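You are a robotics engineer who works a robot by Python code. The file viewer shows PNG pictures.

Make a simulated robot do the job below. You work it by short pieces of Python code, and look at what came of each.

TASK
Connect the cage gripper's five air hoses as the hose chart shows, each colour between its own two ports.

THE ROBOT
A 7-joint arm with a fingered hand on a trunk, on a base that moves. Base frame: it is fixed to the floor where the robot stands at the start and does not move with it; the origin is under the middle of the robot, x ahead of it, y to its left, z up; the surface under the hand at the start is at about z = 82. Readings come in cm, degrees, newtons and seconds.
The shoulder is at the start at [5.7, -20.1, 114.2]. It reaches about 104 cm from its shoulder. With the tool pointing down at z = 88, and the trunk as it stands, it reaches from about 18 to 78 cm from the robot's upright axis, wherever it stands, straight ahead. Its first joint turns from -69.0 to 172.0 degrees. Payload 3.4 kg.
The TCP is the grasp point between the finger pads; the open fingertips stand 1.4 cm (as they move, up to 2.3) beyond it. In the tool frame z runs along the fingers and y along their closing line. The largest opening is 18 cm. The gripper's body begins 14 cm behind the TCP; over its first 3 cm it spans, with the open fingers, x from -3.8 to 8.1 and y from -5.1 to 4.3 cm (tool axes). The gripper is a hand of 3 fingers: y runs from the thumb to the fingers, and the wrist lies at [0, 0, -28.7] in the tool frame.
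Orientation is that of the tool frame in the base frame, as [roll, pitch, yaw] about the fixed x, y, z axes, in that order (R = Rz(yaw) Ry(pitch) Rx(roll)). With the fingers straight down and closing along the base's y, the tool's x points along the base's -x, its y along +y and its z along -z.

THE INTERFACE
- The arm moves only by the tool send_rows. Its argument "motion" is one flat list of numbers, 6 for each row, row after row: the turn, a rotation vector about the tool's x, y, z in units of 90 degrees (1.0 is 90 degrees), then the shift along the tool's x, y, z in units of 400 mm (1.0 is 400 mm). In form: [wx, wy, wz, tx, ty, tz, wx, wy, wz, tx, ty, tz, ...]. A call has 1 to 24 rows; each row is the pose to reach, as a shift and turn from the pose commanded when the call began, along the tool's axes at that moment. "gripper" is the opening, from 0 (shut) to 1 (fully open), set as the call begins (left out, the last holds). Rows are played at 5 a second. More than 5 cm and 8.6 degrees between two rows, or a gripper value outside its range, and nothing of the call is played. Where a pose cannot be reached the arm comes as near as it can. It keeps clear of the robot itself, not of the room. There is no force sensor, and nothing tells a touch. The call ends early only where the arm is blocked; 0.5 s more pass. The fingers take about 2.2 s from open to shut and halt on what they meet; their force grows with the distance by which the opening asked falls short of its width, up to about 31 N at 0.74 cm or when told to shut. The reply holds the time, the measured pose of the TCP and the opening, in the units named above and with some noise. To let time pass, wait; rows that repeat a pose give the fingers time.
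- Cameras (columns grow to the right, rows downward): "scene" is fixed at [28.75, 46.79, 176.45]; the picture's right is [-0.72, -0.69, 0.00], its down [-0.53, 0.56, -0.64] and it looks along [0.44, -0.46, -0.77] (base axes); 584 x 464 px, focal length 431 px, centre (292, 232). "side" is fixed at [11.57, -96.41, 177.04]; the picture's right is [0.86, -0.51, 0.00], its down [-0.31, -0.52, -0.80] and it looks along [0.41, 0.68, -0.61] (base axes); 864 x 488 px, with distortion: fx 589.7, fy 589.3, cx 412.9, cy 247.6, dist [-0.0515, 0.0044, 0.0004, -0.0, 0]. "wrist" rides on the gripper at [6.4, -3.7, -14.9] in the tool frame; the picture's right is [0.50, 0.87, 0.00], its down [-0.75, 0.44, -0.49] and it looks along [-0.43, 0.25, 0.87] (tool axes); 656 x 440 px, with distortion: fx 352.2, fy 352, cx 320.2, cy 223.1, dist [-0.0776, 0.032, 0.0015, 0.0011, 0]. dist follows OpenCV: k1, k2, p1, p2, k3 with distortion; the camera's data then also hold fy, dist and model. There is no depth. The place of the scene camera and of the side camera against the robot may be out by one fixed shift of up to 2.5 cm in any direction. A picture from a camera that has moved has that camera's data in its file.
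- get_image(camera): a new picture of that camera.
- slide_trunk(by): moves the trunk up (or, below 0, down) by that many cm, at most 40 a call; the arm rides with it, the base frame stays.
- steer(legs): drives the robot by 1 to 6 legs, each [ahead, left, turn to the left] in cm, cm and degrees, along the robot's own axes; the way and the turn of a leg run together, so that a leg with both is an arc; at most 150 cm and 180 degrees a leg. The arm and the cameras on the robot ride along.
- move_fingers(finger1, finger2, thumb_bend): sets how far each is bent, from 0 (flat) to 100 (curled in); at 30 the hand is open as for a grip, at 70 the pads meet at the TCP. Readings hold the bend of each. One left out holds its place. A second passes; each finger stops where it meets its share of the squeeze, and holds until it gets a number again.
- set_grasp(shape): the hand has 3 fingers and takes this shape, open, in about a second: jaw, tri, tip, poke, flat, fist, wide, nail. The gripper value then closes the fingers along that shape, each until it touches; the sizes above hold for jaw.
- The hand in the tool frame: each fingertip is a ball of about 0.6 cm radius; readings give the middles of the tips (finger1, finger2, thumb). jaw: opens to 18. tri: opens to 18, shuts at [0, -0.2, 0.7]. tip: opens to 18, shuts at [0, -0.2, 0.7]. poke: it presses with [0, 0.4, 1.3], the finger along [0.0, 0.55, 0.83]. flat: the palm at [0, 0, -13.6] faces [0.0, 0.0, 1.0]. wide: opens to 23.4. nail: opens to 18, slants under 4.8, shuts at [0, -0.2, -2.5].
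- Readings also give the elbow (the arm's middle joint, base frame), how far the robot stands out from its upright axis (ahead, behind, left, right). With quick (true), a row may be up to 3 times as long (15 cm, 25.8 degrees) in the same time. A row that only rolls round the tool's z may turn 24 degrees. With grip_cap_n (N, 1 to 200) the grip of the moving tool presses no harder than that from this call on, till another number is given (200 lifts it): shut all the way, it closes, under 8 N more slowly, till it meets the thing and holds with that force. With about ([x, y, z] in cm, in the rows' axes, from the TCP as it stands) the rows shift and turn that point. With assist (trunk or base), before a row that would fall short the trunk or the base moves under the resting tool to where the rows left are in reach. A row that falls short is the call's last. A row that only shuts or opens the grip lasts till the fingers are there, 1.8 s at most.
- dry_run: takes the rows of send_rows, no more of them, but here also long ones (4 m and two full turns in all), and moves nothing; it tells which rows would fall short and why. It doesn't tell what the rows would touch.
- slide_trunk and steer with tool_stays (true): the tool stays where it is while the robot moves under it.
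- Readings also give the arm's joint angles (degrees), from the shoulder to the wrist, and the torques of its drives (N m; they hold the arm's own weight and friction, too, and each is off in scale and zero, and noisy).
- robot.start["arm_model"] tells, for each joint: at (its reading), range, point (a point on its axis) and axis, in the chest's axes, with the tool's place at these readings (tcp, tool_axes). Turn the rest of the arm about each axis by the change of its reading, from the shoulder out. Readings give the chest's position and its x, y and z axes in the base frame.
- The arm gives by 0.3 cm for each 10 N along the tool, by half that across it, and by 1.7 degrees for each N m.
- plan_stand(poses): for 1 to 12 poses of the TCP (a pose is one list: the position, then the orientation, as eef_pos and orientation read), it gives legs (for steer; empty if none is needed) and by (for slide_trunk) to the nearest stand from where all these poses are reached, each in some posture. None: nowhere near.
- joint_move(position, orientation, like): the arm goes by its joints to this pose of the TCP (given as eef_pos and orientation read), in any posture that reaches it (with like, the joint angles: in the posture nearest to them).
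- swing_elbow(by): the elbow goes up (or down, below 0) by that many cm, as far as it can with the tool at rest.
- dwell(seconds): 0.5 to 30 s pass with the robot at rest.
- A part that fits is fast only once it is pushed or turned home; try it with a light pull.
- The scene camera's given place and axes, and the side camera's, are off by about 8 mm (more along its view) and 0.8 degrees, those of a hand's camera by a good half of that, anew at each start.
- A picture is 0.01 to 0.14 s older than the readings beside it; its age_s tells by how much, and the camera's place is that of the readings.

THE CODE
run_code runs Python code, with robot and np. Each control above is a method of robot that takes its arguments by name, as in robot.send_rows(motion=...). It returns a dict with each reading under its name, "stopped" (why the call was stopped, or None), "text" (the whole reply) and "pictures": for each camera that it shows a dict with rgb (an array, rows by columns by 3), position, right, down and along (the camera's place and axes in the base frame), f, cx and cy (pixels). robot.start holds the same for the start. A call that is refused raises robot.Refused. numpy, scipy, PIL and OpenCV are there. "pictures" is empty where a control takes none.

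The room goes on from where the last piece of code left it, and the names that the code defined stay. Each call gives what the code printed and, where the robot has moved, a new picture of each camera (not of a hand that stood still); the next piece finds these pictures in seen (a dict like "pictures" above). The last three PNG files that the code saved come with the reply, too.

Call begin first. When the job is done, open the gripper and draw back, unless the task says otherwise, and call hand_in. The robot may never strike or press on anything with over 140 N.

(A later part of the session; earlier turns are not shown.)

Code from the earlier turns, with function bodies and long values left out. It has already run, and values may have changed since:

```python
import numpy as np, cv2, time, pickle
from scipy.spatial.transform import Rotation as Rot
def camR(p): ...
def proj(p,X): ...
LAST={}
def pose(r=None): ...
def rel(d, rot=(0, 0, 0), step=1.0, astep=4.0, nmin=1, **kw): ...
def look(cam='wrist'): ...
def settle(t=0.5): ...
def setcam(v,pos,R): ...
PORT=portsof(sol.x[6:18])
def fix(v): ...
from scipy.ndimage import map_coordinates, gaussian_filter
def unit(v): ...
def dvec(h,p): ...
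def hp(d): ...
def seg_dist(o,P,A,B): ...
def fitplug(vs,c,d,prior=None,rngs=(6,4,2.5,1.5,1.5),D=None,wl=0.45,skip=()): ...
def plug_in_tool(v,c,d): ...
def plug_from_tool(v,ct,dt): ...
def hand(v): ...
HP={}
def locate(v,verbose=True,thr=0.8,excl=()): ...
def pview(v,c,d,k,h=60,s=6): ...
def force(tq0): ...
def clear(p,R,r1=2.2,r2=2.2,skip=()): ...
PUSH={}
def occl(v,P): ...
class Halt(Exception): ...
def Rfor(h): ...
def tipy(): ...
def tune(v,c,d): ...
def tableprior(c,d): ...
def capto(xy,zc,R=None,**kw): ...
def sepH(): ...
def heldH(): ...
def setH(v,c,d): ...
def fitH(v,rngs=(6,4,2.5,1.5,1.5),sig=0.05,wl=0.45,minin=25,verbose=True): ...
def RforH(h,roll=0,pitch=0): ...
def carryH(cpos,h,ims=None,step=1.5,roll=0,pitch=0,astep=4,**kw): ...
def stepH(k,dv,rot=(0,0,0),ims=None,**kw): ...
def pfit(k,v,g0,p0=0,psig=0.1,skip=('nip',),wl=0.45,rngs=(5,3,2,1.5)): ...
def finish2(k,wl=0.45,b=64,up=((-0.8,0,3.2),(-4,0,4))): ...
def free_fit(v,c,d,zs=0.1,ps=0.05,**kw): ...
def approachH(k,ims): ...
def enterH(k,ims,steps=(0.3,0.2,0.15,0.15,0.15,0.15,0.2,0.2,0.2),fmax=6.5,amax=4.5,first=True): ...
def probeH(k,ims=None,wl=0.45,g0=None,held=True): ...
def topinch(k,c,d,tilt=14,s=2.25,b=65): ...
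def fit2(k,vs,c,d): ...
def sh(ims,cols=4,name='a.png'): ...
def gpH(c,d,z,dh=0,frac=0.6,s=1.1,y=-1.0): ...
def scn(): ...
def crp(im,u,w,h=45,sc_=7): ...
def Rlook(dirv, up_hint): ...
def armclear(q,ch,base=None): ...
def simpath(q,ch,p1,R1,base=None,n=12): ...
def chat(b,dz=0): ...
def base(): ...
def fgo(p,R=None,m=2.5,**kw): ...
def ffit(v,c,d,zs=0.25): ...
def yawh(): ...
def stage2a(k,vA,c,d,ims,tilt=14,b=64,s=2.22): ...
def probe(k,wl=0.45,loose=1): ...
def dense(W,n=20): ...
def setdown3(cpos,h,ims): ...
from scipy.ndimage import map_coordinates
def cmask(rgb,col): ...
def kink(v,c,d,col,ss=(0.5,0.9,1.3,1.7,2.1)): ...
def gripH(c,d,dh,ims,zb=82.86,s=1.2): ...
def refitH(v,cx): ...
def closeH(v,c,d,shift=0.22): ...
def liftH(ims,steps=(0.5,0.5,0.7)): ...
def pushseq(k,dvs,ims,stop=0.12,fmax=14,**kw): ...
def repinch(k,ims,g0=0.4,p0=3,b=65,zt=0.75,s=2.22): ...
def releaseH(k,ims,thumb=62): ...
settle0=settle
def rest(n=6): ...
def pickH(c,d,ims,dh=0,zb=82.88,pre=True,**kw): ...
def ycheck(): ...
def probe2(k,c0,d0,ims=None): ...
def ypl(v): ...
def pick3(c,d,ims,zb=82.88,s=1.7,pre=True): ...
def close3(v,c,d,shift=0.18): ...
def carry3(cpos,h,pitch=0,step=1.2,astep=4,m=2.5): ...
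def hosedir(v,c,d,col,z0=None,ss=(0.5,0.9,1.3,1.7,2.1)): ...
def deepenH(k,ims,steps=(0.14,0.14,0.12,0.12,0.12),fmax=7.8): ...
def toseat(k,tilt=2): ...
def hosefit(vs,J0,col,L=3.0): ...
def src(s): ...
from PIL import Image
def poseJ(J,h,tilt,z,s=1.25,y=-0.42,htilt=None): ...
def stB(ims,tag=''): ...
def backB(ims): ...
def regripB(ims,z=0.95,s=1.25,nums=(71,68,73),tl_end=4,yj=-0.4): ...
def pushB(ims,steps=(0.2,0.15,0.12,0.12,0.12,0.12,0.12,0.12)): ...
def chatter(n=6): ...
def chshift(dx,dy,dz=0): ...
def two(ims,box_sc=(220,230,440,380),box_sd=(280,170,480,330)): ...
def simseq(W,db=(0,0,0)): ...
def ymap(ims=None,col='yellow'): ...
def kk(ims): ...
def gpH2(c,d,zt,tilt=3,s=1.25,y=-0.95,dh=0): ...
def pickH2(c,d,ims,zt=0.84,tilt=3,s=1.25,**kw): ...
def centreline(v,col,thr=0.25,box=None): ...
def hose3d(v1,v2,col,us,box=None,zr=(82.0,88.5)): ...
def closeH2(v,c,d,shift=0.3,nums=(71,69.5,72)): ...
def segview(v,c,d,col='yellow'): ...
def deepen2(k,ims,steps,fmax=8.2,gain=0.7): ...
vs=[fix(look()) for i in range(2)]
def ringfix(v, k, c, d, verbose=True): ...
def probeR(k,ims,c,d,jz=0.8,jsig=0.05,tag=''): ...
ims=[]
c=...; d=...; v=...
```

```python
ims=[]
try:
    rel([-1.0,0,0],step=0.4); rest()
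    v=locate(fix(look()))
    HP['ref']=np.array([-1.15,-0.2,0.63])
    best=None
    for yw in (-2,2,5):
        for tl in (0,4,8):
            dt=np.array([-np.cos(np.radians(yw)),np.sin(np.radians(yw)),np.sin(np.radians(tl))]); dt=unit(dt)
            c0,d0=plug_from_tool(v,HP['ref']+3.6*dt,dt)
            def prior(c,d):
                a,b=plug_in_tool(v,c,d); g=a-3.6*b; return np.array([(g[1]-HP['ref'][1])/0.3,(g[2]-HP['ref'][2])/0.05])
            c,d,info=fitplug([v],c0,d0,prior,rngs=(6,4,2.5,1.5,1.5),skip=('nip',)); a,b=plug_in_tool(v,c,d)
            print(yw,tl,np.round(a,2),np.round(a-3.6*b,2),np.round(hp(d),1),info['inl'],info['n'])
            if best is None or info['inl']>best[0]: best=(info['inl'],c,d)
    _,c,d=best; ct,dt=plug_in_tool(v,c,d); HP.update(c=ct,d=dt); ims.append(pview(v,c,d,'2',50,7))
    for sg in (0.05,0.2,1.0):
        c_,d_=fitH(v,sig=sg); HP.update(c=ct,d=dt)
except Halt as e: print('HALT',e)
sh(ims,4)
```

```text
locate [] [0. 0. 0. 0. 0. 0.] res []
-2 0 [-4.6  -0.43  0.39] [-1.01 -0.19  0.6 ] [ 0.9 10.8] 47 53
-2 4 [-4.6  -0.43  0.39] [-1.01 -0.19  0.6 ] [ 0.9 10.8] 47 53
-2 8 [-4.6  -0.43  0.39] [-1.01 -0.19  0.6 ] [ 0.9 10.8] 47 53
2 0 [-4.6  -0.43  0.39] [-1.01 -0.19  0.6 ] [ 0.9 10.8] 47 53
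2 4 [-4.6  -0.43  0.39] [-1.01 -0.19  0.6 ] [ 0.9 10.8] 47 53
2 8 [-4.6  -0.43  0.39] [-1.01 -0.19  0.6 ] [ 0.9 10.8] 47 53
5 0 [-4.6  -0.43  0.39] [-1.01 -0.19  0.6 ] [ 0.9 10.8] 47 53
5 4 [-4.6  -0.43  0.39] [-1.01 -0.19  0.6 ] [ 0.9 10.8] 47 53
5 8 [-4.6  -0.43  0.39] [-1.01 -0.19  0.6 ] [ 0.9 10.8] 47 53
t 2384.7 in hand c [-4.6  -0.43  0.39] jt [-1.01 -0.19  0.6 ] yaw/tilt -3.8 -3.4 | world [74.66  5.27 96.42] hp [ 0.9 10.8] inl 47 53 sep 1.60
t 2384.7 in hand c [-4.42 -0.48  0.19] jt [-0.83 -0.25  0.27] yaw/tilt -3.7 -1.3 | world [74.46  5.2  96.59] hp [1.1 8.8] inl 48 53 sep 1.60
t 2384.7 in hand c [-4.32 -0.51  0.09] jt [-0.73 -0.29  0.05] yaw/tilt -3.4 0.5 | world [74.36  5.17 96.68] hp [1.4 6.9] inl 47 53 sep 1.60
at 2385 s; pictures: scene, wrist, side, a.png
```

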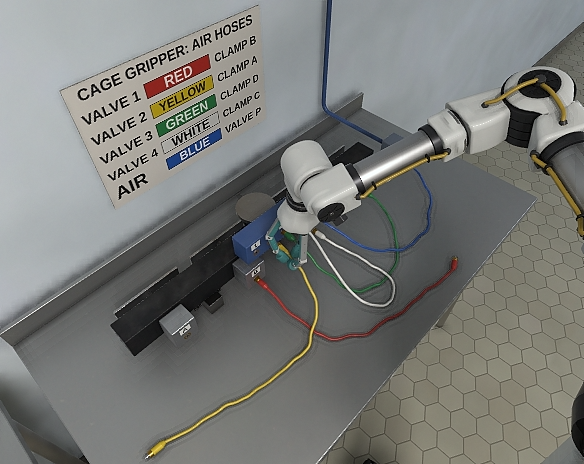

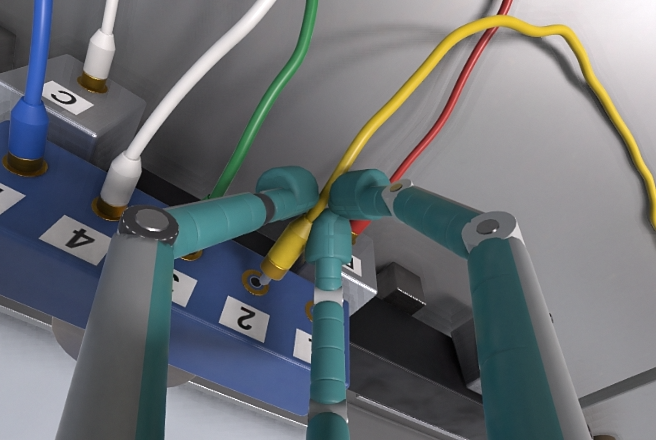

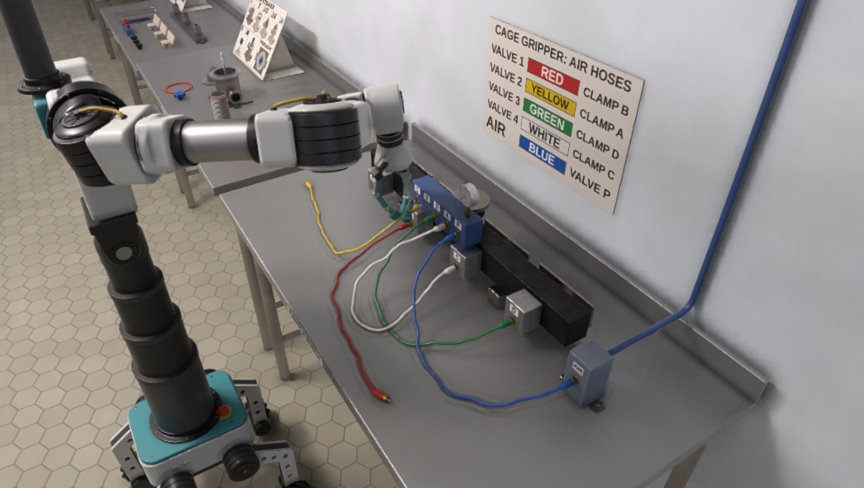

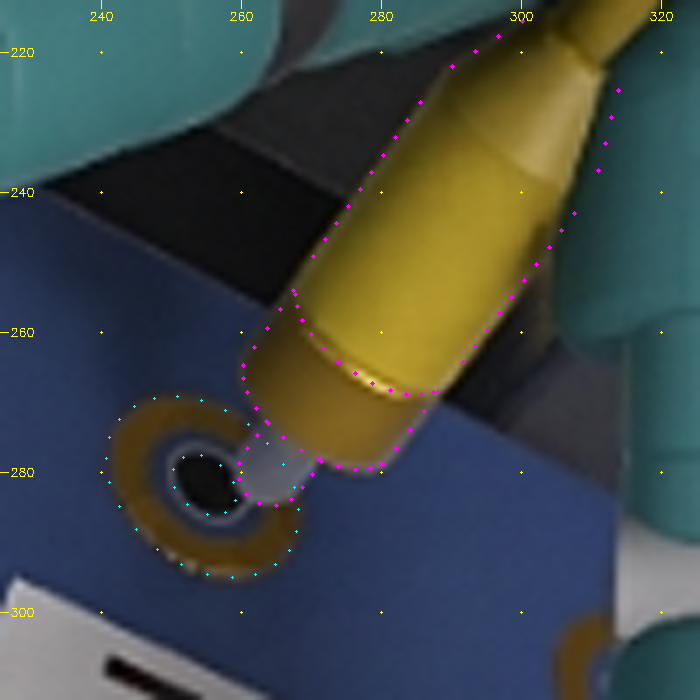

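```python
def fitJ(v,jz=None,sig=0.02):
    if jz is not None: HP['ref'][2]=jz
    return fitH(v,sig=sig,verbose=False)
def rep(k,v,c,d,ims,tag=''):
    F=force(PUSH['tq0']); s=c+0.74*d; PUSH.update(F=F[0],gap=PORT[k][0]-c[0],hp=hp(d),off=(s-PORT[k])[1:])
    print(tag,'gap %.2f'%PUSH['gap'],'ball off',np.round(PUSH['off'],2),'hp',np.round(hp(d),1),'F',np.round(F[:3],1),'c',np.round(HP['c'],2),'J',np.round(HP['c']-3.6*HP['d'],2),'tips',v['tips'].ravel(),'tcp',np.round(hand(v)[0],2),'tilt %.1f'%hp(-hand(v)[1][:,0])[1])
    ims.append(pview(v,c,d,k,35,6))
def meas(k,ims,tag='',ring=True):
    v=fix(look()); c,d=fitJ(v)
    if ring: v=ringfix(v,k,c+d*0.5,d,verbose=False); c,d=plug_from_tool(v,HP['c'],HP['d'])
    rep(k,v,c,d,ims,tag); return v,c,d
def aim(k,v,c,d,gap,off=(0,0),rv=(0,0,0),step=0.4):
    t,Rh=hand(v); dR=Rot.from_rotvec(rv,degrees=True).as_matrix(); s=c+0.74*d
    tn=PORT[k]+np.array([0.74-gap,off[0],off[1]])-dR@(s-t); rel(tn-t,rv,step=step,astep=2.5); rest()
ims=[]
try:
    PUSH['tq0']=np.array(LAST['joint torques'])
    v,c,d=meas('2',ims)
    aim('2',v,c,d,1.9,(0.75,0),(0,5.5,0)); v,c,d=meas('2',ims)
    aim('2',v,c,d,1.45,(0.75,0)); PUSH['tq0']=np.array(LAST['joint torques']); v,c,d=meas('2',ims)
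    for i in range(7):
        rel([0.12,0,0],step=0.25); settle(); v,c,d=meas('2',ims)
        if PUSH['F']>1.2: break
    print(clear(*pose()))
except Halt as e: print('HALT',e)
sh(ims,4)
```

```text
gap 2.23 ball off [0.04 1.01] hp [ 1.  10.9] F [0. 0. 0.] c [-4.62 -0.43  0.41] J [-1.03 -0.19  0.62] tips [ 0.62  0.81  0.81 -0.64  0.76  0.65 -0.05 -0.82  0.85] tcp [70.03  5.31 96.2 ] tilt 7.5
 gap 1.92 ball off [0.79 0.05] hp [2.2 3.8] F [-0.7 -0.1  2. ] c [-4.69 -0.37  0.51] J [-1.09 -0.2   0.63] tips [ 0.62  0.81  0.81 -0.64  0.76  0.65 -0.05 -0.82  0.85] tcp [70.28  5.98 95.88] tilt 2.0
 gap 1.45 ball off [ 0.77 -0.05] hp [2.  3.8] F [0. 0. 0.] c [-4.69 -0.38  0.51] J [-1.09 -0.2   0.63] tips [ 0.62  0.81  0.81 -0.64  0.76  0.65 -0.05 -0.82  0.85] tcp [70.75  5.98 95.78] tilt 2.0
 gap 1.36 ball off [0.75 0.  ] hp [2.1 3.7] F [-0.2 -0.   0.2] c [-4.69 -0.38  0.52] J [-1.09 -0.2   0.63] tips [ 0.62  0.81  0.81 -0.64  0.76  0.65 -0.05 -0.82  0.85] tcp [70.84  5.94 95.84] tilt 2.0
 gap 1.19 ball off [0.73 0.02] hp [1.8 3.8] F [-0.1  0.   0.2] c [-4.68 -0.39  0.51] J [-1.09 -0.2   0.63] tips [ 0.62  0.81  0.81 -0.64  0.76  0.65 -0.05 -0.82  0.85] tcp [71.01  5.94 95.84] tilt 2.0
 gap 1.07 ball off [ 0.77 -0.03] hp [1.9 3.4] F [-0.2  0.1  0.1] c [-4.7  -0.38  0.53] J [-1.1  -0.19  0.63] tips [ 0.62  0.81  0.81 -0.64  0.76  0.65 -0.05 -0.82  0.85] tcp [71.12  5.98 95.82] tilt 2.0
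 gap 0.97 ball off [0.81 0.04] hp [1.8 3.7] F [ 0.   0.3 -0.3] c [-4.69 -0.39  0.52] J [-1.09 -0.2   0.62] tips [ 0.62  0.81  0.81 -0.64  0.76  0.65 -0.05 -0.82  0.85] tcp [71.23  6.03 95.88] tilt 2.0
 gap 0.86 ball off [0.76 0.02] hp [1.9 3.5] F [-0.2 -0.1  1. ] c [-4.69 -0.38  0.53] J [-1.1  -0.2   0.63] tips [ 0.62  0.81  0.81 -0.64  0.76  0.65 -0.05 -0.82  0.85] tcp [71.33  5.97 95.87] tilt 2.0
 gap 0.78 ball off [0.74 0.07] hp [1.5 4.7] F [0.8 0.3 0.1] c [-4.64 -0.4   0.45] J [-1.06 -0.19  0.63] tips [ 0.62  0.81  0.81 -0.64  0.76  0.65 -0.05 -0.82  0.85] tcp [71.46  5.98 95.83] tilt 1.9
 gap 0.74 ball off [0.77 0.01] hp [1.4 5.1] F [2.3 0.4 0.8] c [-4.62 -0.42  0.43] J [-1.03 -0.2   0.63] tips [ 0.62  0.81  0.81 -0.64  0.76  0.65 -0.05 -0.82  0.85] tcp [71.52  6.03 95.74] tilt 2.0
[(1.26, 'valve', 23), (1.64, 'plug3', 35), (3.47, 'clampB', 17)]
at 2395 s; pictures: scene, wrist, side, a.png
```

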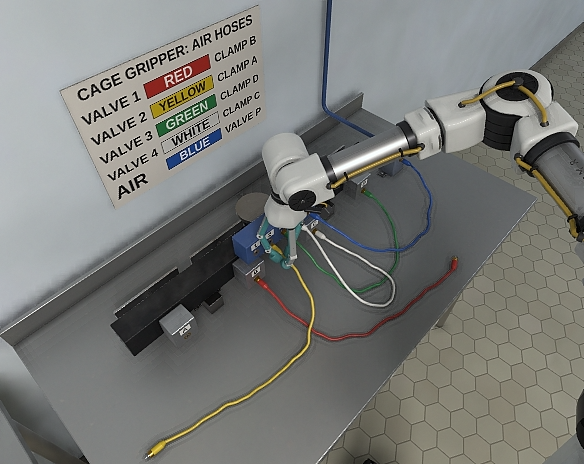

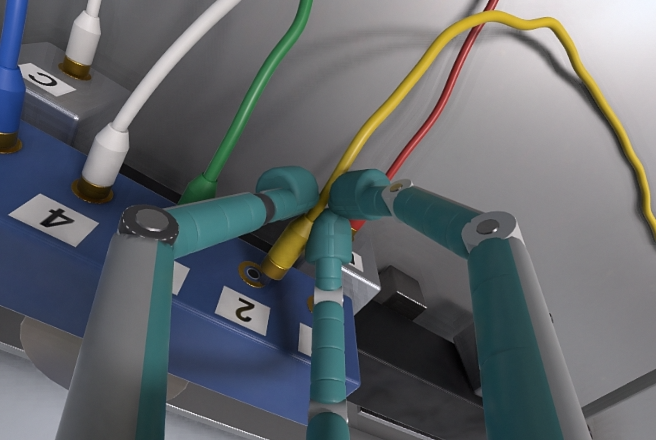

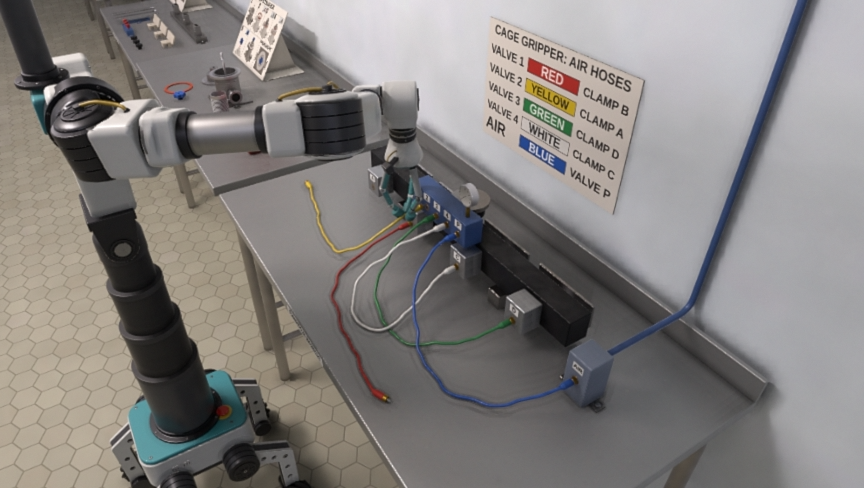

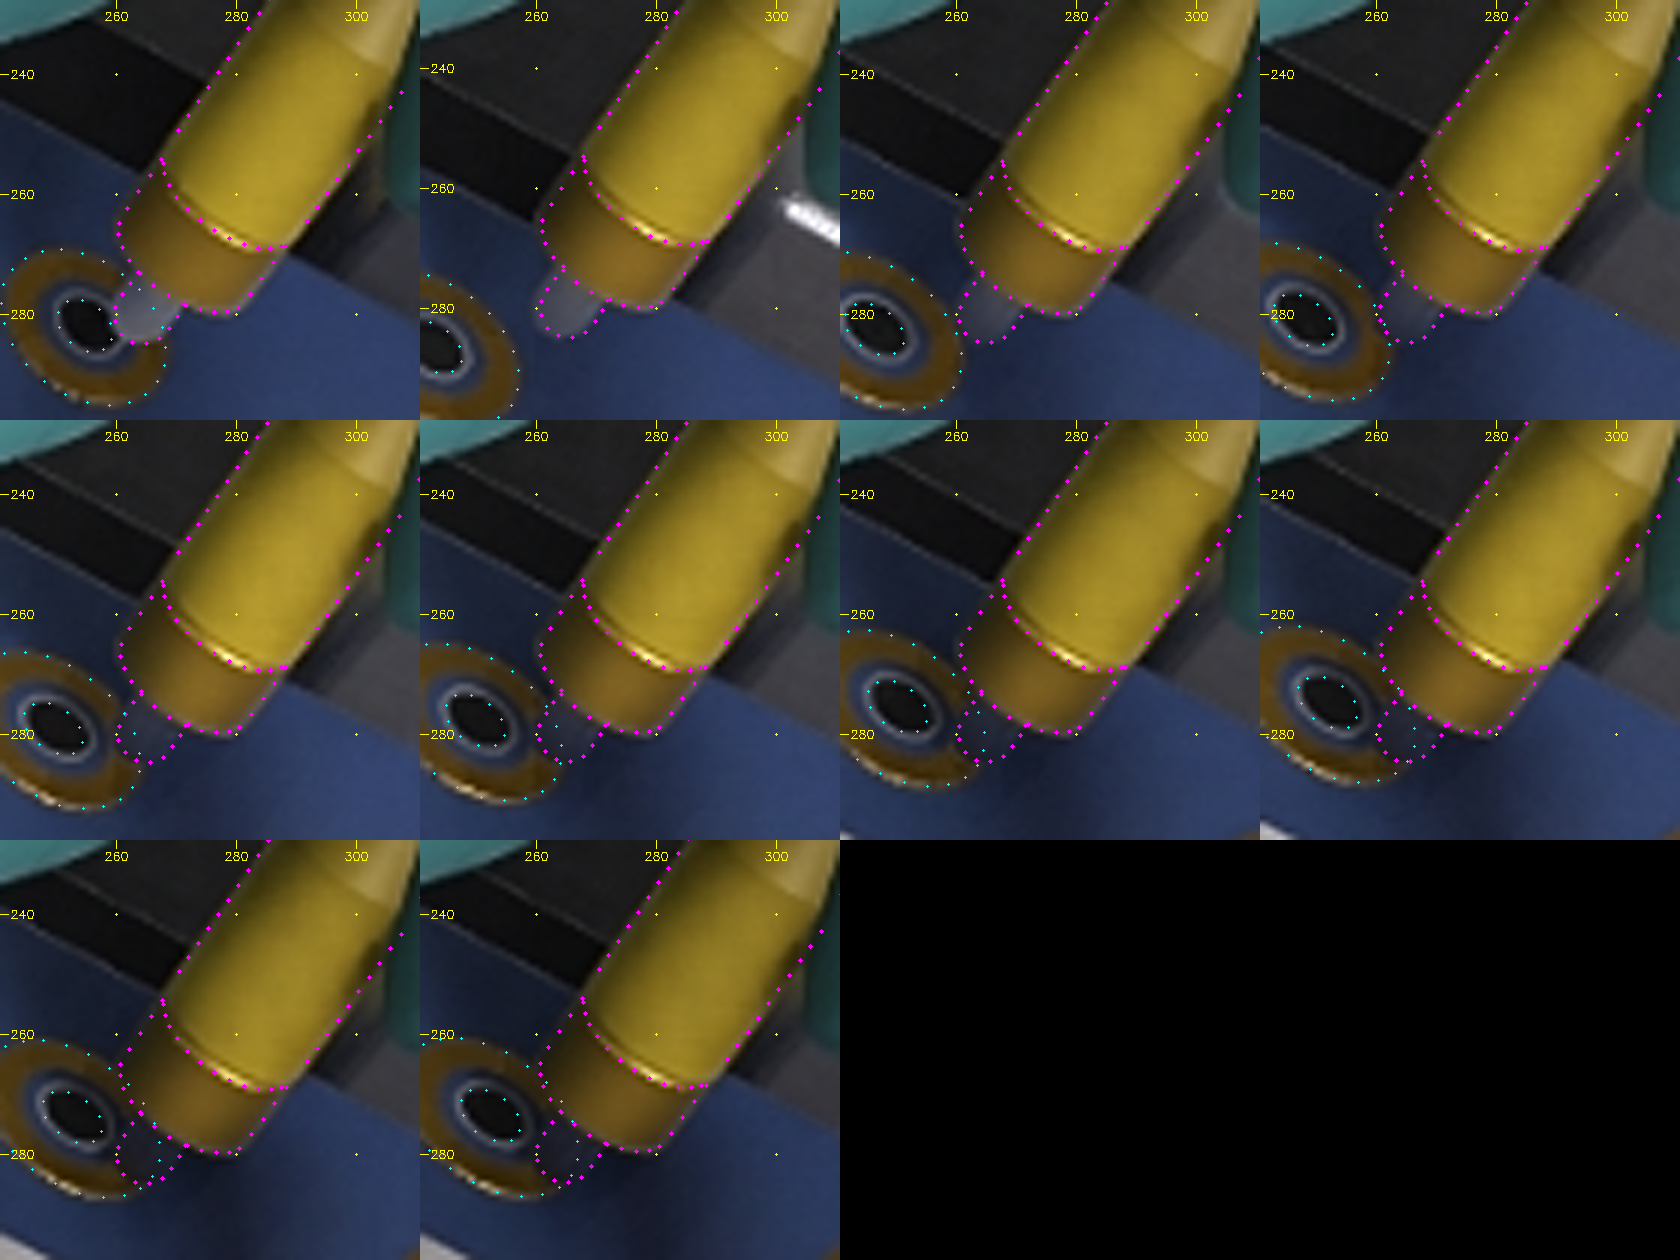

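```python
ims=[]
try:
    HP['ref'][2]=0.36; v,c,d=meas('2',[], 'recal')
    rel([-0.6,0,0],step=0.3); settle(); v,c,d=meas('2',[])
    aim('2',v,c,d,1.45,(0,0)); v,c,d=meas('2',ims)
    aim('2',v,c,d,1.2,(0,0)); v,c,d=meas('2',ims)
    if np.abs(PUSH['off']).max()>0.06: aim('2',v,c,d,1.13,(0,0)); v,c,d=meas('2',ims)
    PUSH['tq0']=np.array(LAST['joint torques'])
    for i in range(5):
        o=PUSH['off'] if PUSH['gap']>1.0 else np.zeros(2)
        rel([0.13,-0.6*o[0],-0.6*o[1]],step=0.25); settle(); v,c,d=meas('2',ims)
        if PUSH['F']>2.0: break
    print(clear(*pose()))
except Halt as e: print('HALT',e)
sh(ims,4)
```

```text
recal gap 0.88 ball off [0.73 0.13] hp [1.6 3.1] F [2.3 0.4 0.8] c [-4.48 -0.45  0.29] J [-0.88 -0.25  0.36] tips [ 0.62  0.81  0.81 -0.64  0.76  0.65 -0.05 -0.82  0.85] tcp [71.53  6.04 95.75] tilt 2.0
 gap 1.36 ball off [0.69 0.17] hp [2.4 1.9] F [-0.1  0.3 -0.3] c [-4.55 -0.41  0.36] J [-0.95 -0.25  0.36] tips [ 0.62  0.81  0.81 -0.64  0.76  0.65 -0.05 -0.82  0.85] tcp [70.99  5.93 95.88] tilt 2.0
 gap 1.39 ball off [ 0.   -0.06] hp [1.9 2.2] F [-0.2  0.2  0.2] c [-4.53 -0.44  0.34] J [-0.94 -0.25  0.36] tips [ 0.62  0.81  0.81 -0.64  0.76  0.65 -0.05 -0.82  0.85] tcp [70.96  5.28 95.63] tilt 2.0
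 gap 1.28 ball off [-0.02  0.08] hp [1.8 2. ] F [-0.   0.3 -0.4] c [-4.54 -0.44  0.36] J [-0.95 -0.25  0.36] tips [ 0.62  0.81  0.81 -0.64  0.76  0.65 -0.05 -0.82  0.85] tcp [71.07  5.25 95.78] tilt 2.0
 gap 1.06 ball off [ 0.02 -0.1 ] hp [2.  1.8] F [-0.2  0.2  0.2] c [-4.55 -0.43  0.37] J [-0.95 -0.25  0.36] tips [ 0.62  0.81  0.81 -0.64  0.76  0.65 -0.05 -0.82  0.85] tcp [71.28  5.28 95.62] tilt 2.0
 gap 0.90 ball off [ 0.09 -0.08] hp [2.  1.8] F [ 0.2 -0.1 -0.3] c [-4.55 -0.43  0.37] J [-0.95 -0.25  0.36] tips [ 0.62  0.81  0.81 -0.64  0.76  0.65 -0.05 -0.82  0.85] tcp [71.44  5.36 95.64] tilt 2.0
 gap 0.83 ball off [ 0.01 -0.01] hp [2.4 1.2] F [ 0.2 -0.1 -0.3] c [-4.55 -0.39  0.41] J [-0.95 -0.23  0.36] tips [ 0.62  0.81  0.81 -0.64  0.76  0.65 -0.05 -0.82  0.85] tcp [71.51  5.23 95.75] tilt 2.0
 gap 0.80 ball off [ 0.06 -0.23] hp [ 3.  -0.4] F [2.1 0.2 0.4] c [-4.51 -0.37  0.51] J [-0.91 -0.25  0.36] tips [ 0.62  0.81  0.81 -0.64  0.76  0.65 -0.05 -0.82  0.85] tcp [71.58  5.25 95.66] tilt 2.0
[(0.91, 'plug3', 35), (1.14, 'valve', 23), (3.63, 'clampB', 19)]
at 2404 s; pictures: scene, wrist, side, a.png
```

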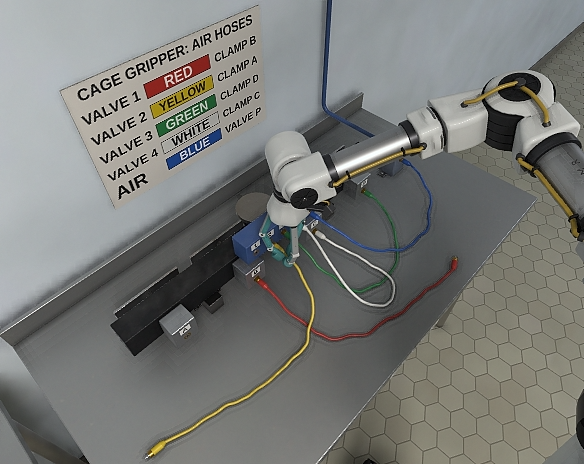

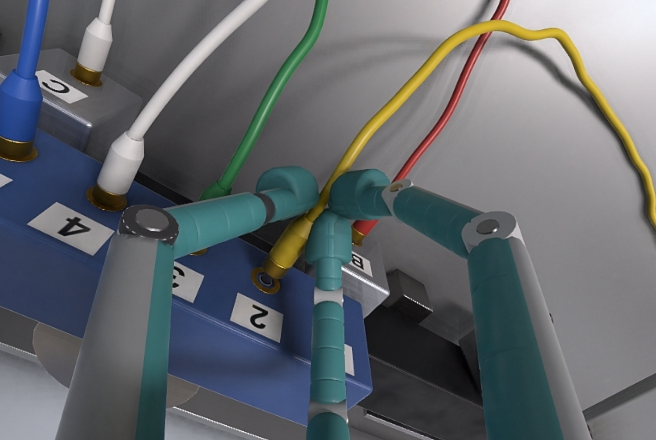

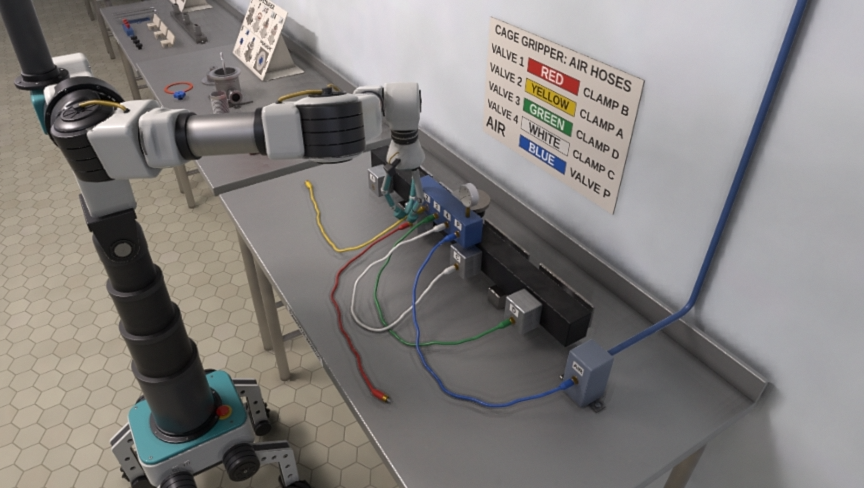

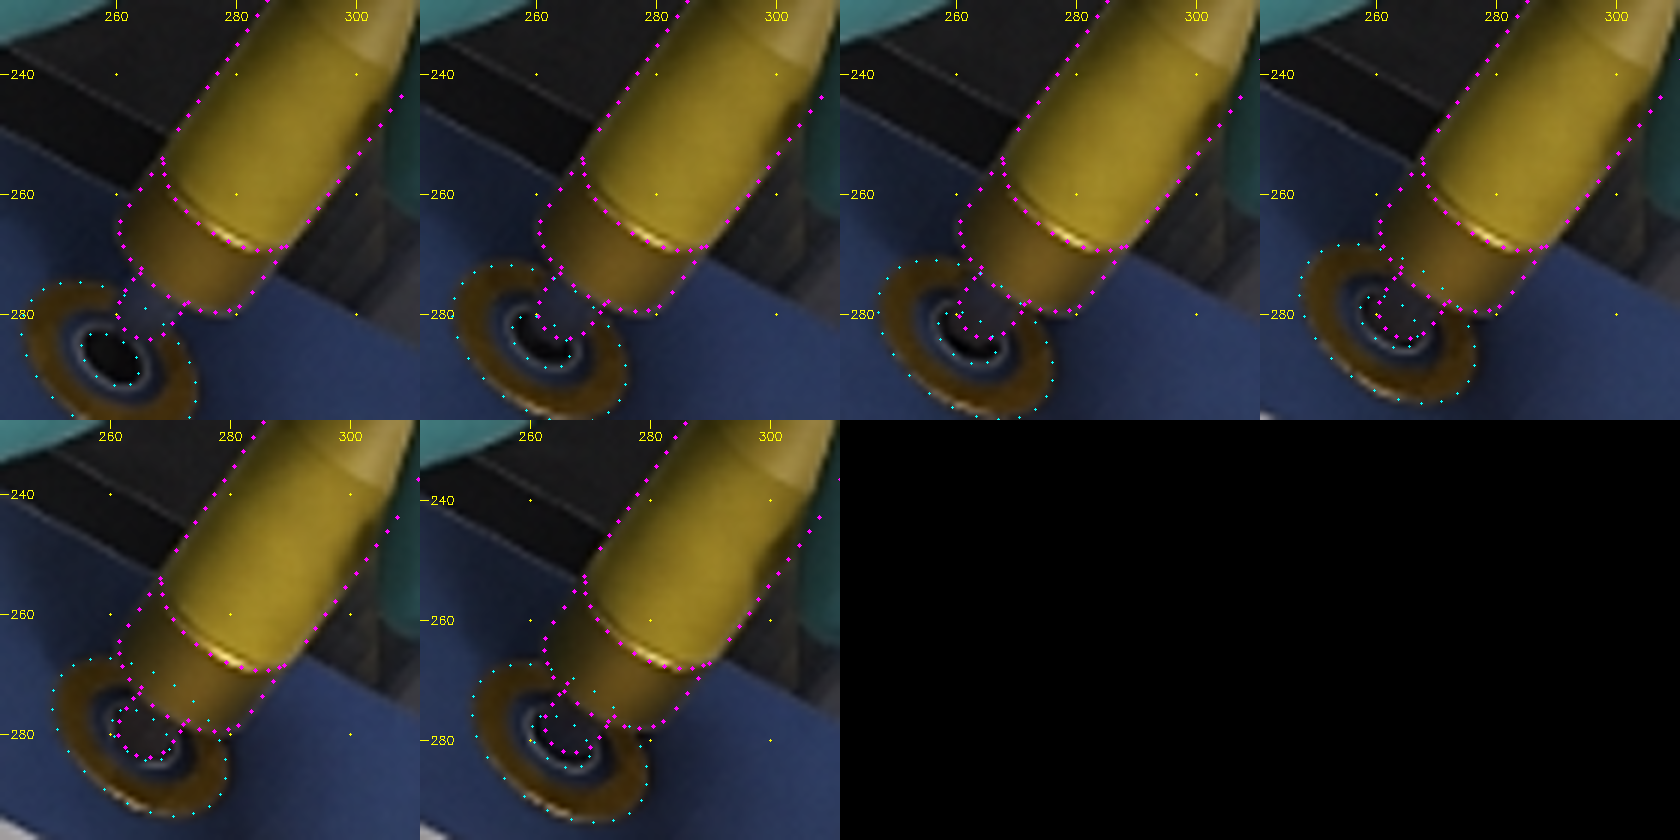

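```python
def zproj(k,v,c,d):
    s=c+0.74*d; o=np.array(v['position']); r=s-o; P=o+r*(PORT[k][0]-o[0])/r[0]; e=P-PORT[k]
    g=0.74-e[2]*r[0]/-r[2]; y=e[1]-(g-0.74)*r[1]/r[0]
    PUSH['g']=g; print('      on-axis gap %.2f, y %.2f'%(g,y)); return g
ims=[]
try:
    zproj('2',v,c,d)
    for i in range(3):
        rel([0.13,0.04,0.02],step=0.25); settle(); v,c,d=meas('2',ims); zproj('2',v,c,d)
        if PUSH['F']>5.5: break
except Halt as e: print('HALT',e)
sh(ims,4)
```

```text
on-axis gap 0.98, y -0.01
 gap 0.72 ball off [ 0.08 -0.25] hp [ 1.8 -1.5] F [ 3.4  0.1 -0. ] c [-4.48 -0.46  0.57] J [-0.89 -0.26  0.36] tips [ 0.49  0.79  0.73 -0.64  0.76  0.65 -0.05 -0.82  0.85] tcp [71.68  5.37 95.72] tilt 1.8
      on-axis gap 0.92, y 0.00
 gap 0.69 ball off [ 0.06 -0.22] hp [ 1.6 -1.3] F [4.1 0.2 0.3] c [-4.45 -0.45  0.56] J [-0.86 -0.25  0.36] tips [ 0.49  0.79  0.73 -0.64  0.76  0.65 -0.05 -0.82  0.85] tcp [71.74  5.36 95.74] tilt 1.9
      on-axis gap 0.87, y -0.01
 gap 0.64 ball off [ 0.09 -0.24] hp [ 1.2 -1.8] F [5.5 0.1 0.4] c [-4.43 -0.48  0.59] J [-0.84 -0.25  0.36] tips [ 0.49  0.79  0.73 -0.64  0.76  0.65 -0.05 -0.82  0.85] tcp [71.81  5.42 95.76] tilt 1.9
      on-axis gap 0.83, y 0.01
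at 2407 s; pictures: scene, wrist, side, a.png
```

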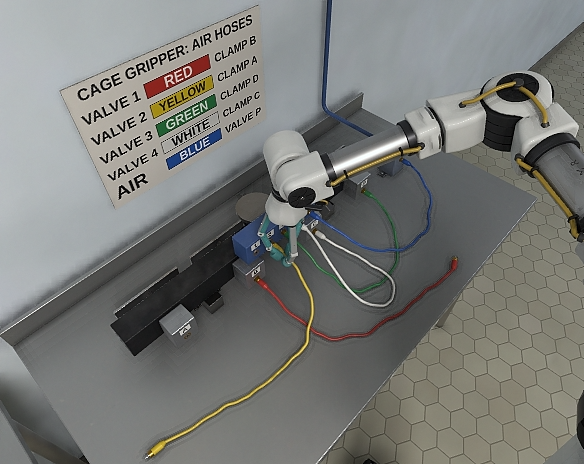

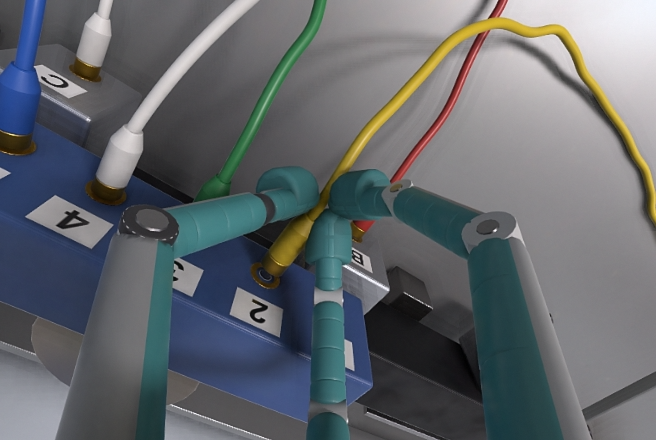

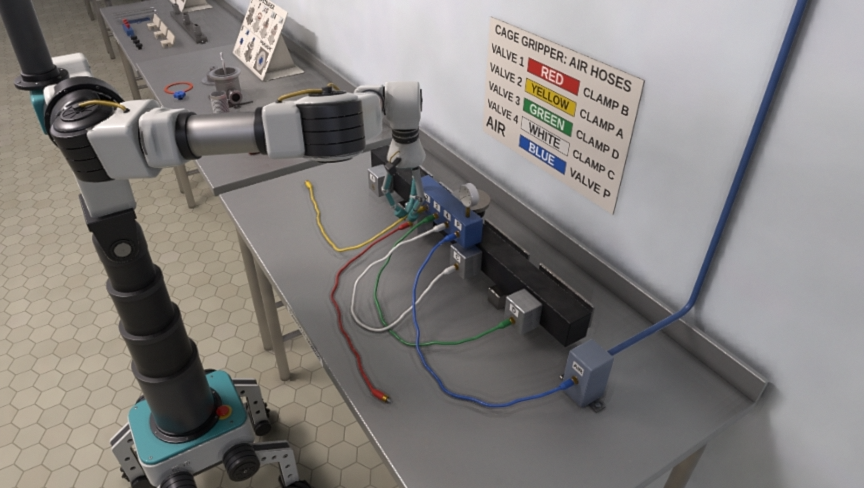

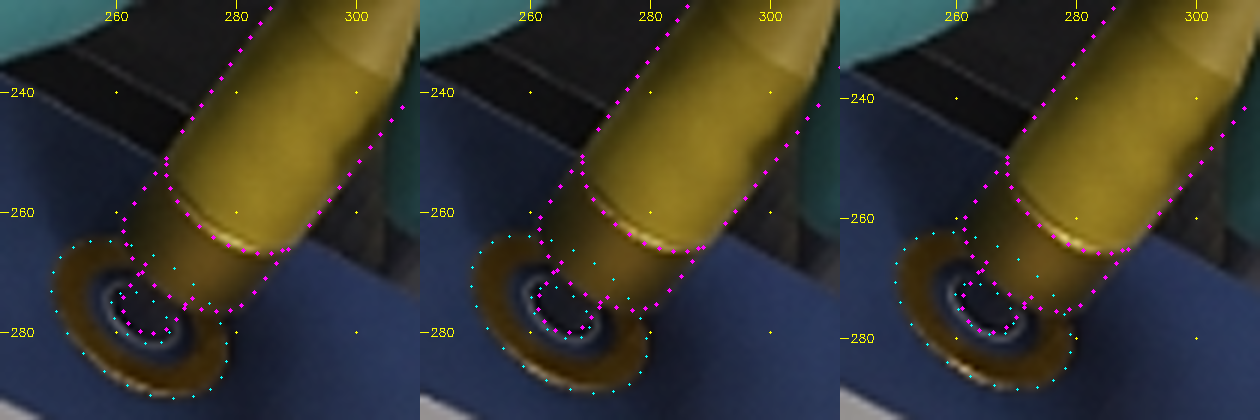

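```python
ims=[]
try:
    t,Rh=hand(v); J=c-3.6*d; dR=Rot.from_rotvec([0,-2,0],degrees=True).as_matrix()
    rel(J+dR@(t-J)-t+[0.1,0,0],(0,-2,0),step=0.25,astep=2); settle(); v,c,d=meas('2',ims); zproj('2',v,c,d)
    Fp=PUSH['F']
    for i in range(6):
        h=PUSH['hp']; rel([0.16,np.clip(np.radians(h[0])*2.0,-0.1,0.1),0],step=0.25); settle(); v,c,d=meas('2',ims); zproj('2',v,c,d); cl=clear(*pose()); print('      ',cl[:2])
        if PUSH['F']>13 or PUSH['F']<Fp-0.8 or np.abs(PUSH['hp']).max()>5 or cl[0][0]<0.15: break
        Fp=PUSH['F']
except Halt as e: print('HALT',e)
sh(ims,4)
```

```text
gap 0.69 ball off [-0.02 -0.12] hp [ 4.9 -0.3] F [ 7.  -1.   0.8] c [-4.37 -0.71  0.63] J [-0.78 -0.71  0.36] tips [ 0.6   0.68  0.68 -0.85  0.32  0.77  0.03 -1.11  0.91] tcp [71.78  5.5  95.74] tilt 4.0
      on-axis gap 0.79, y -0.06
 gap 0.60 ball off [ 0.04 -0.18] hp [ 1.9 -0.5] F [6.7 0.1 0.2] c [-4.14 -0.61  0.64] J [-0.56 -0.41  0.36] tips [ 0.49  0.52  0.67 -0.91  0.71  0.57  0.02 -0.91  0.81] tcp [72.1   5.51 95.71] tilt 4.0
      on-axis gap 0.75, y -0.01
       [(0.63, 'valve', 22), (0.71, 'plug3', 35)]
HALT grip lost [[0.4, 0.88, 0.64], [-0.91, 0.9, 0.58], [0.05, -0.3, 0.6]]
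at 2412 s; pictures: scene, wrist, side, a.png
```

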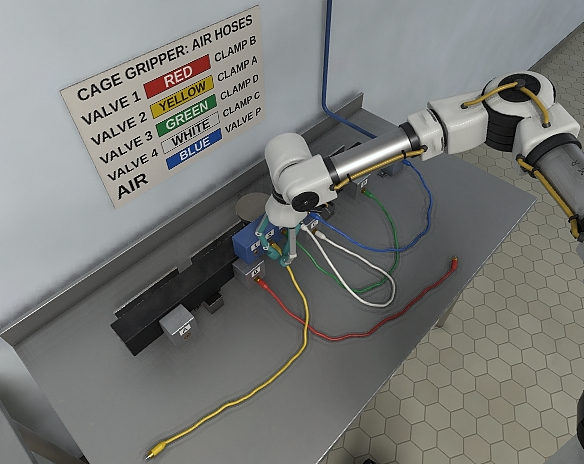

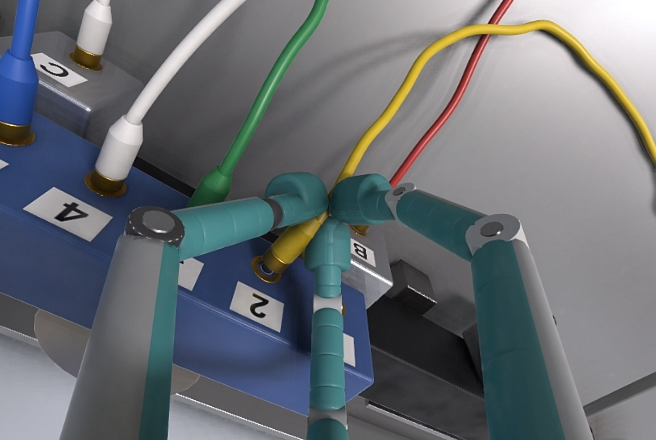

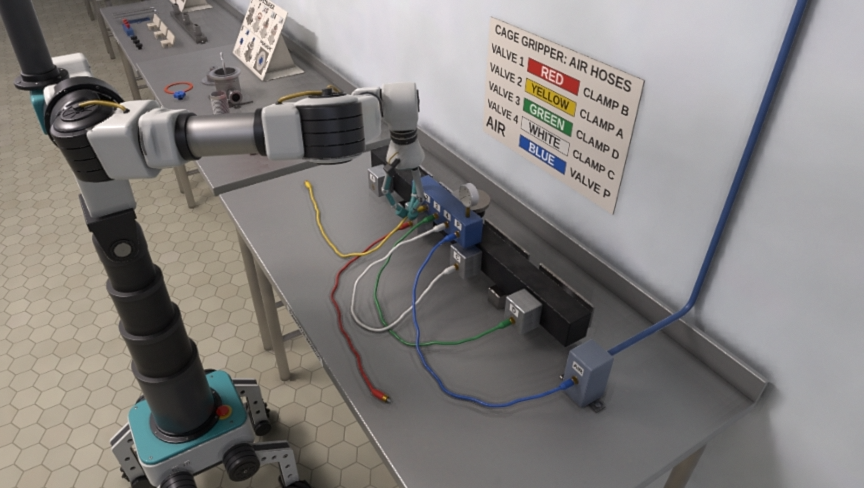

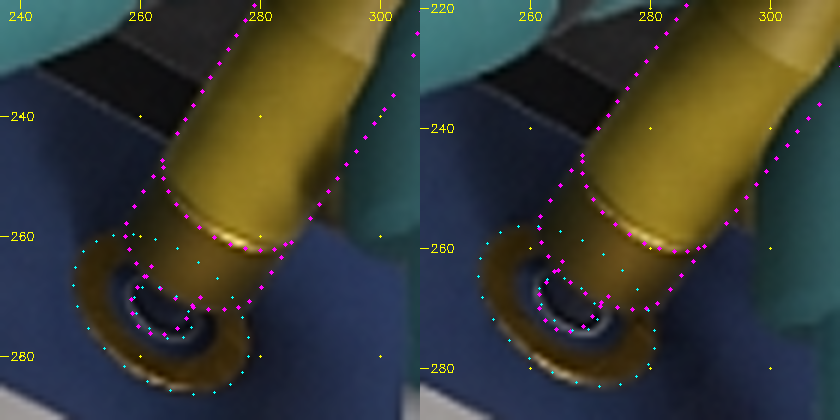

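```python
settle0(); v=fix(look()); print(force(PUSH['tq0']),LAST['fingertips'],sepH())
im=np.clip((v['rgb']/255.)**0.7*255*1.15,0,255).astype(np.uint8)
Image.fromarray(cv2.resize(np.ascontiguousarray(im[140:300,230:390]),None,fx=7,fy=7,interpolation=cv2.INTER_CUBIC)).save('a.png')
k='2'; v2=ringfix(v,k,c,d); ims=[]
for p0 in (0,4,8):
    def prior(c_,d_):
        e=c_+d_*(PORT[k][0]-c_[0])-PORT[k]; return np.array([e[1]/0.05,e[2]/0.02,(d_[2]-np.sin(np.radians(p0)))/0.02])
    c2,d2,info=fitplug([v2],PORT[k]-dvec(-3,p0)*0.65,dvec(-3,p0),prior,rngs=(6,4,2.5,1.5,1.5),skip=('nip',)); a,b=plug_in_tool(v2,c2,d2)
    print('gap %.2f'%(PORT[k][0]-c2[0]),np.round(hp(d2),1),'J',np.round(a-3.6*b,2),info['inl'],info['n']); ims.append(pview(v2,c2,d2,k,50,5))
sh(ims,3,'b.png')
```

```text
[6.49  0.072 1.406] [[0.4, 0.88, 0.64], [-1.02, 0.94, 0.6], [0.05, -0.3, 0.6]] 1.21
ringfix 1.28 px [-1.  -0.8] 40
gap 0.66 [-2.7 -0.8] J [-0.5  -0.1   0.12] 41 47
gap 0.58 [-4.   2.1] J [-0.57 -0.02  0.34] 41 45
gap 0.51 [-6.2  6.9] J [-0.67  0.1   0.68] 31 41
at 2413 s; pictures: scene, wrist, side, a.png, b.png
```

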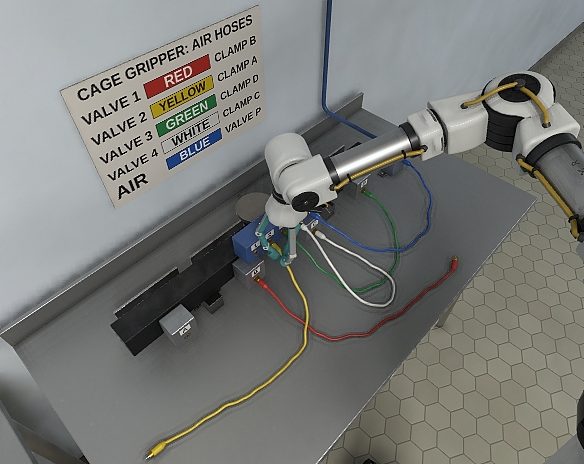

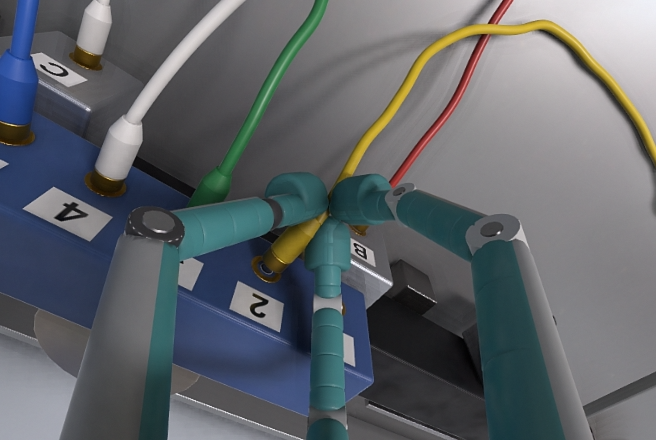

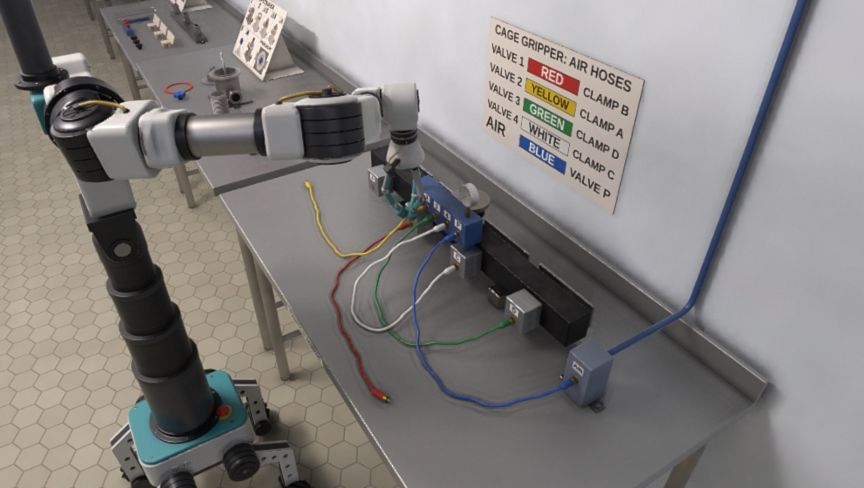

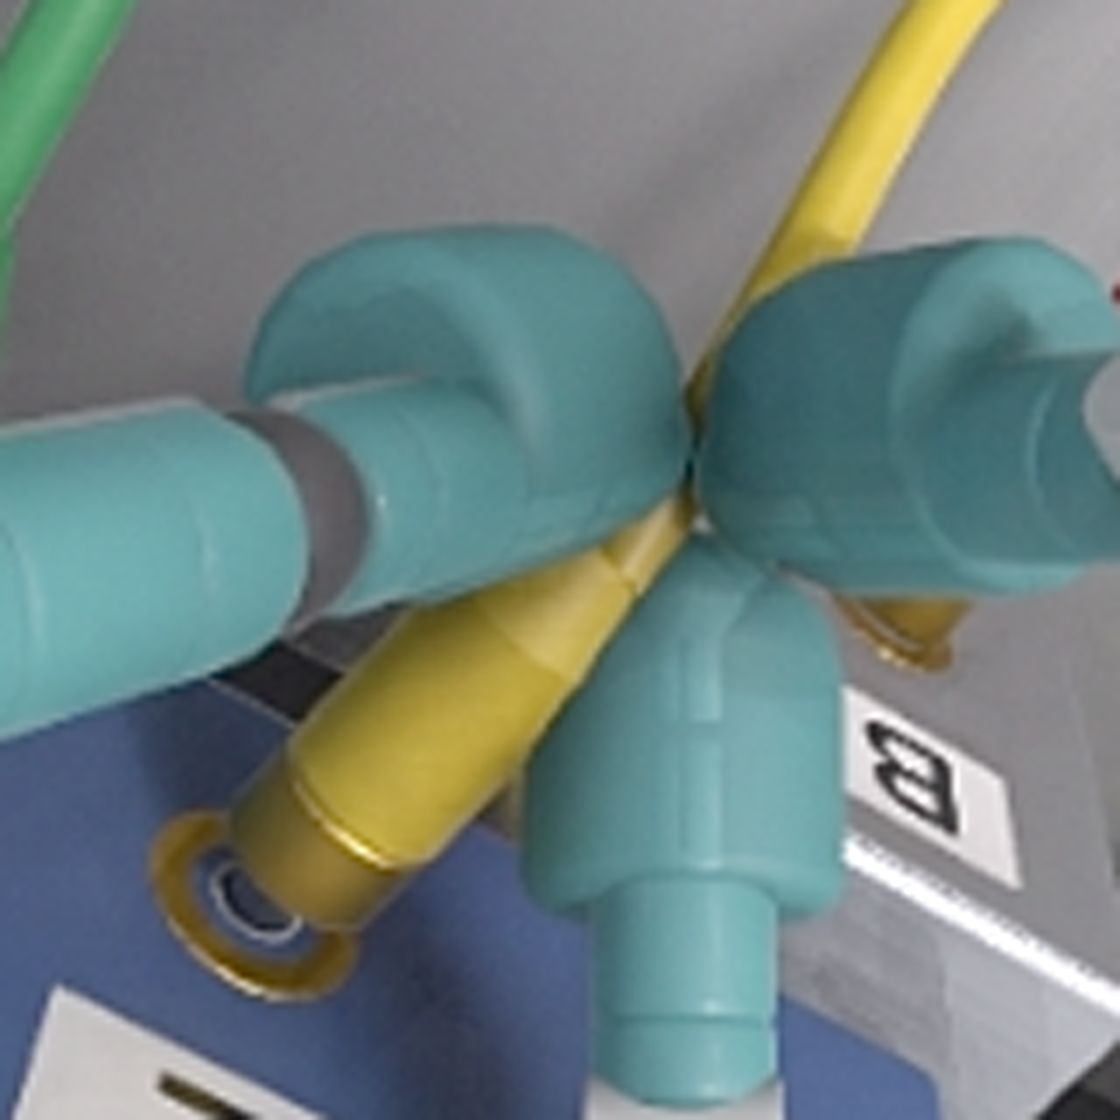

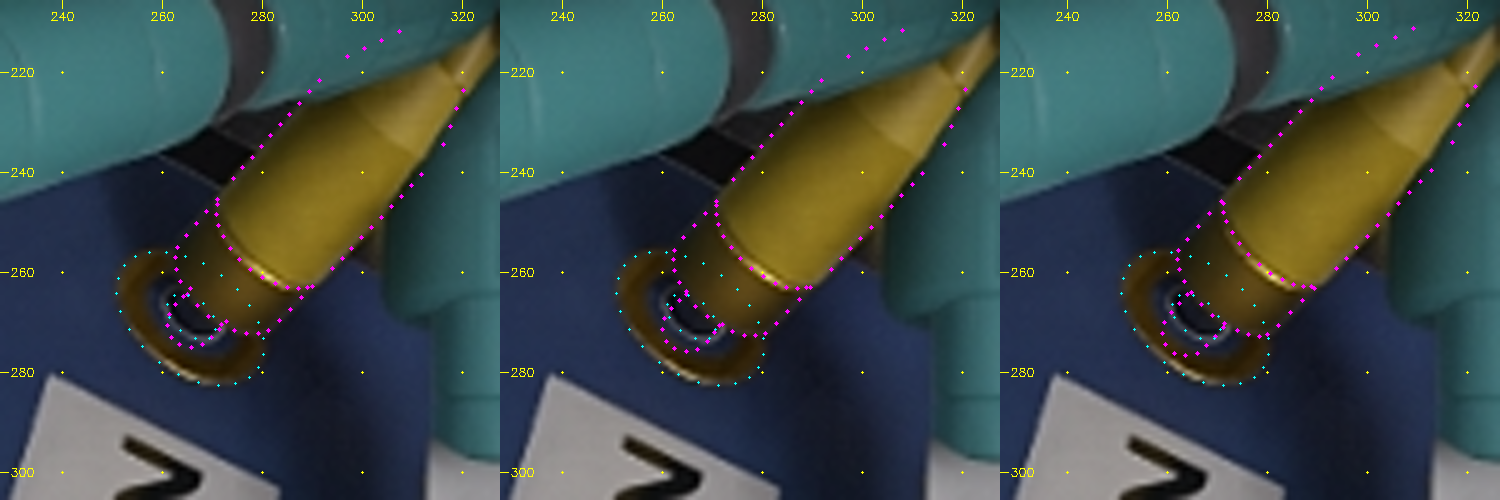

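```python
def probeS(k,ims,c,d,p0=1.5,psig=0.04,tag=''):
    v=fix(look()); F=force(PUSH['tq0']); v=ringfix(v,k,c,d,verbose=False); best=None
    def prior(c_,d_):
        e=c_+d_*(PORT[k][0]-c_[0])-PORT[k]; return np.array([e[1]/0.05,e[2]/0.02,(d_[2]-np.sin(np.radians(p0)))/psig])
    g0=PORT[k][0]-c[0]
    for g in (g0,max(g0-0.3,0.05),0.05):
        c2,d2,info=fitplug([v],PORT[k]-d*g,d,prior,rngs=(6,4,2.5,1.5,1.5),skip=('nip',))
        if best is None or info['inl']>best[0]+1: best=(info['inl'],c2,d2,info)
    _,c,d,info=best; a,b=plug_in_tool(v,c,d); PUSH.update(F=F[0],gap=PORT[k][0]-c[0],hp=hp(d)); cl=clear(*pose())
    print(tag,'gap %.2f'%PUSH['gap'],'hp',np.round(hp(d),1),'F',np.round(F[:3],1),'J',np.round(a-3.6*b,2),'inl',info['inl'],info['n'],'tips',v['tips'].ravel(),'tcp',np.round(hand(v)[0],2),cl[0])
    u=np.ravel(proj(v,PORT[k]))[:2].round().astype(int); im=np.clip((v['rgb']/255.)**0.7*255*1.15,0,255).astype(np.uint8)
    ims.append(cv2.resize(np.ascontiguousarray(im[u[1]-85:u[1]+20,u[0]-20:u[0]+85]),None,fx=4,fy=4,interpolation=cv2.INTER_CUBIC))
    return v,c,d
ims=[]
try:
    c,d=PORT['2']-dvec(-4,2)*0.58,dvec(-4,2)
    rel([0.14,-0.15,0],step=0.25); settle(); v,c,d=probeS('2',ims,c,d)
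except Halt as e: print('HALT',e)
sh(ims,4)
```

```text
gap 0.67 hp [-3.4 -2.1] F [ 9.2 -1.1  1.3] J [-0.42 -0.06 -0.01] inl 41 45 tips [ 0.37  1.04  0.64 -0.87  0.83  0.6   0.05 -0.3   0.6 ] tcp [72.23  5.56 95.65] (0.55, 'valve', 22)
at 2414 s; pictures: scene, wrist, side, a.png
```

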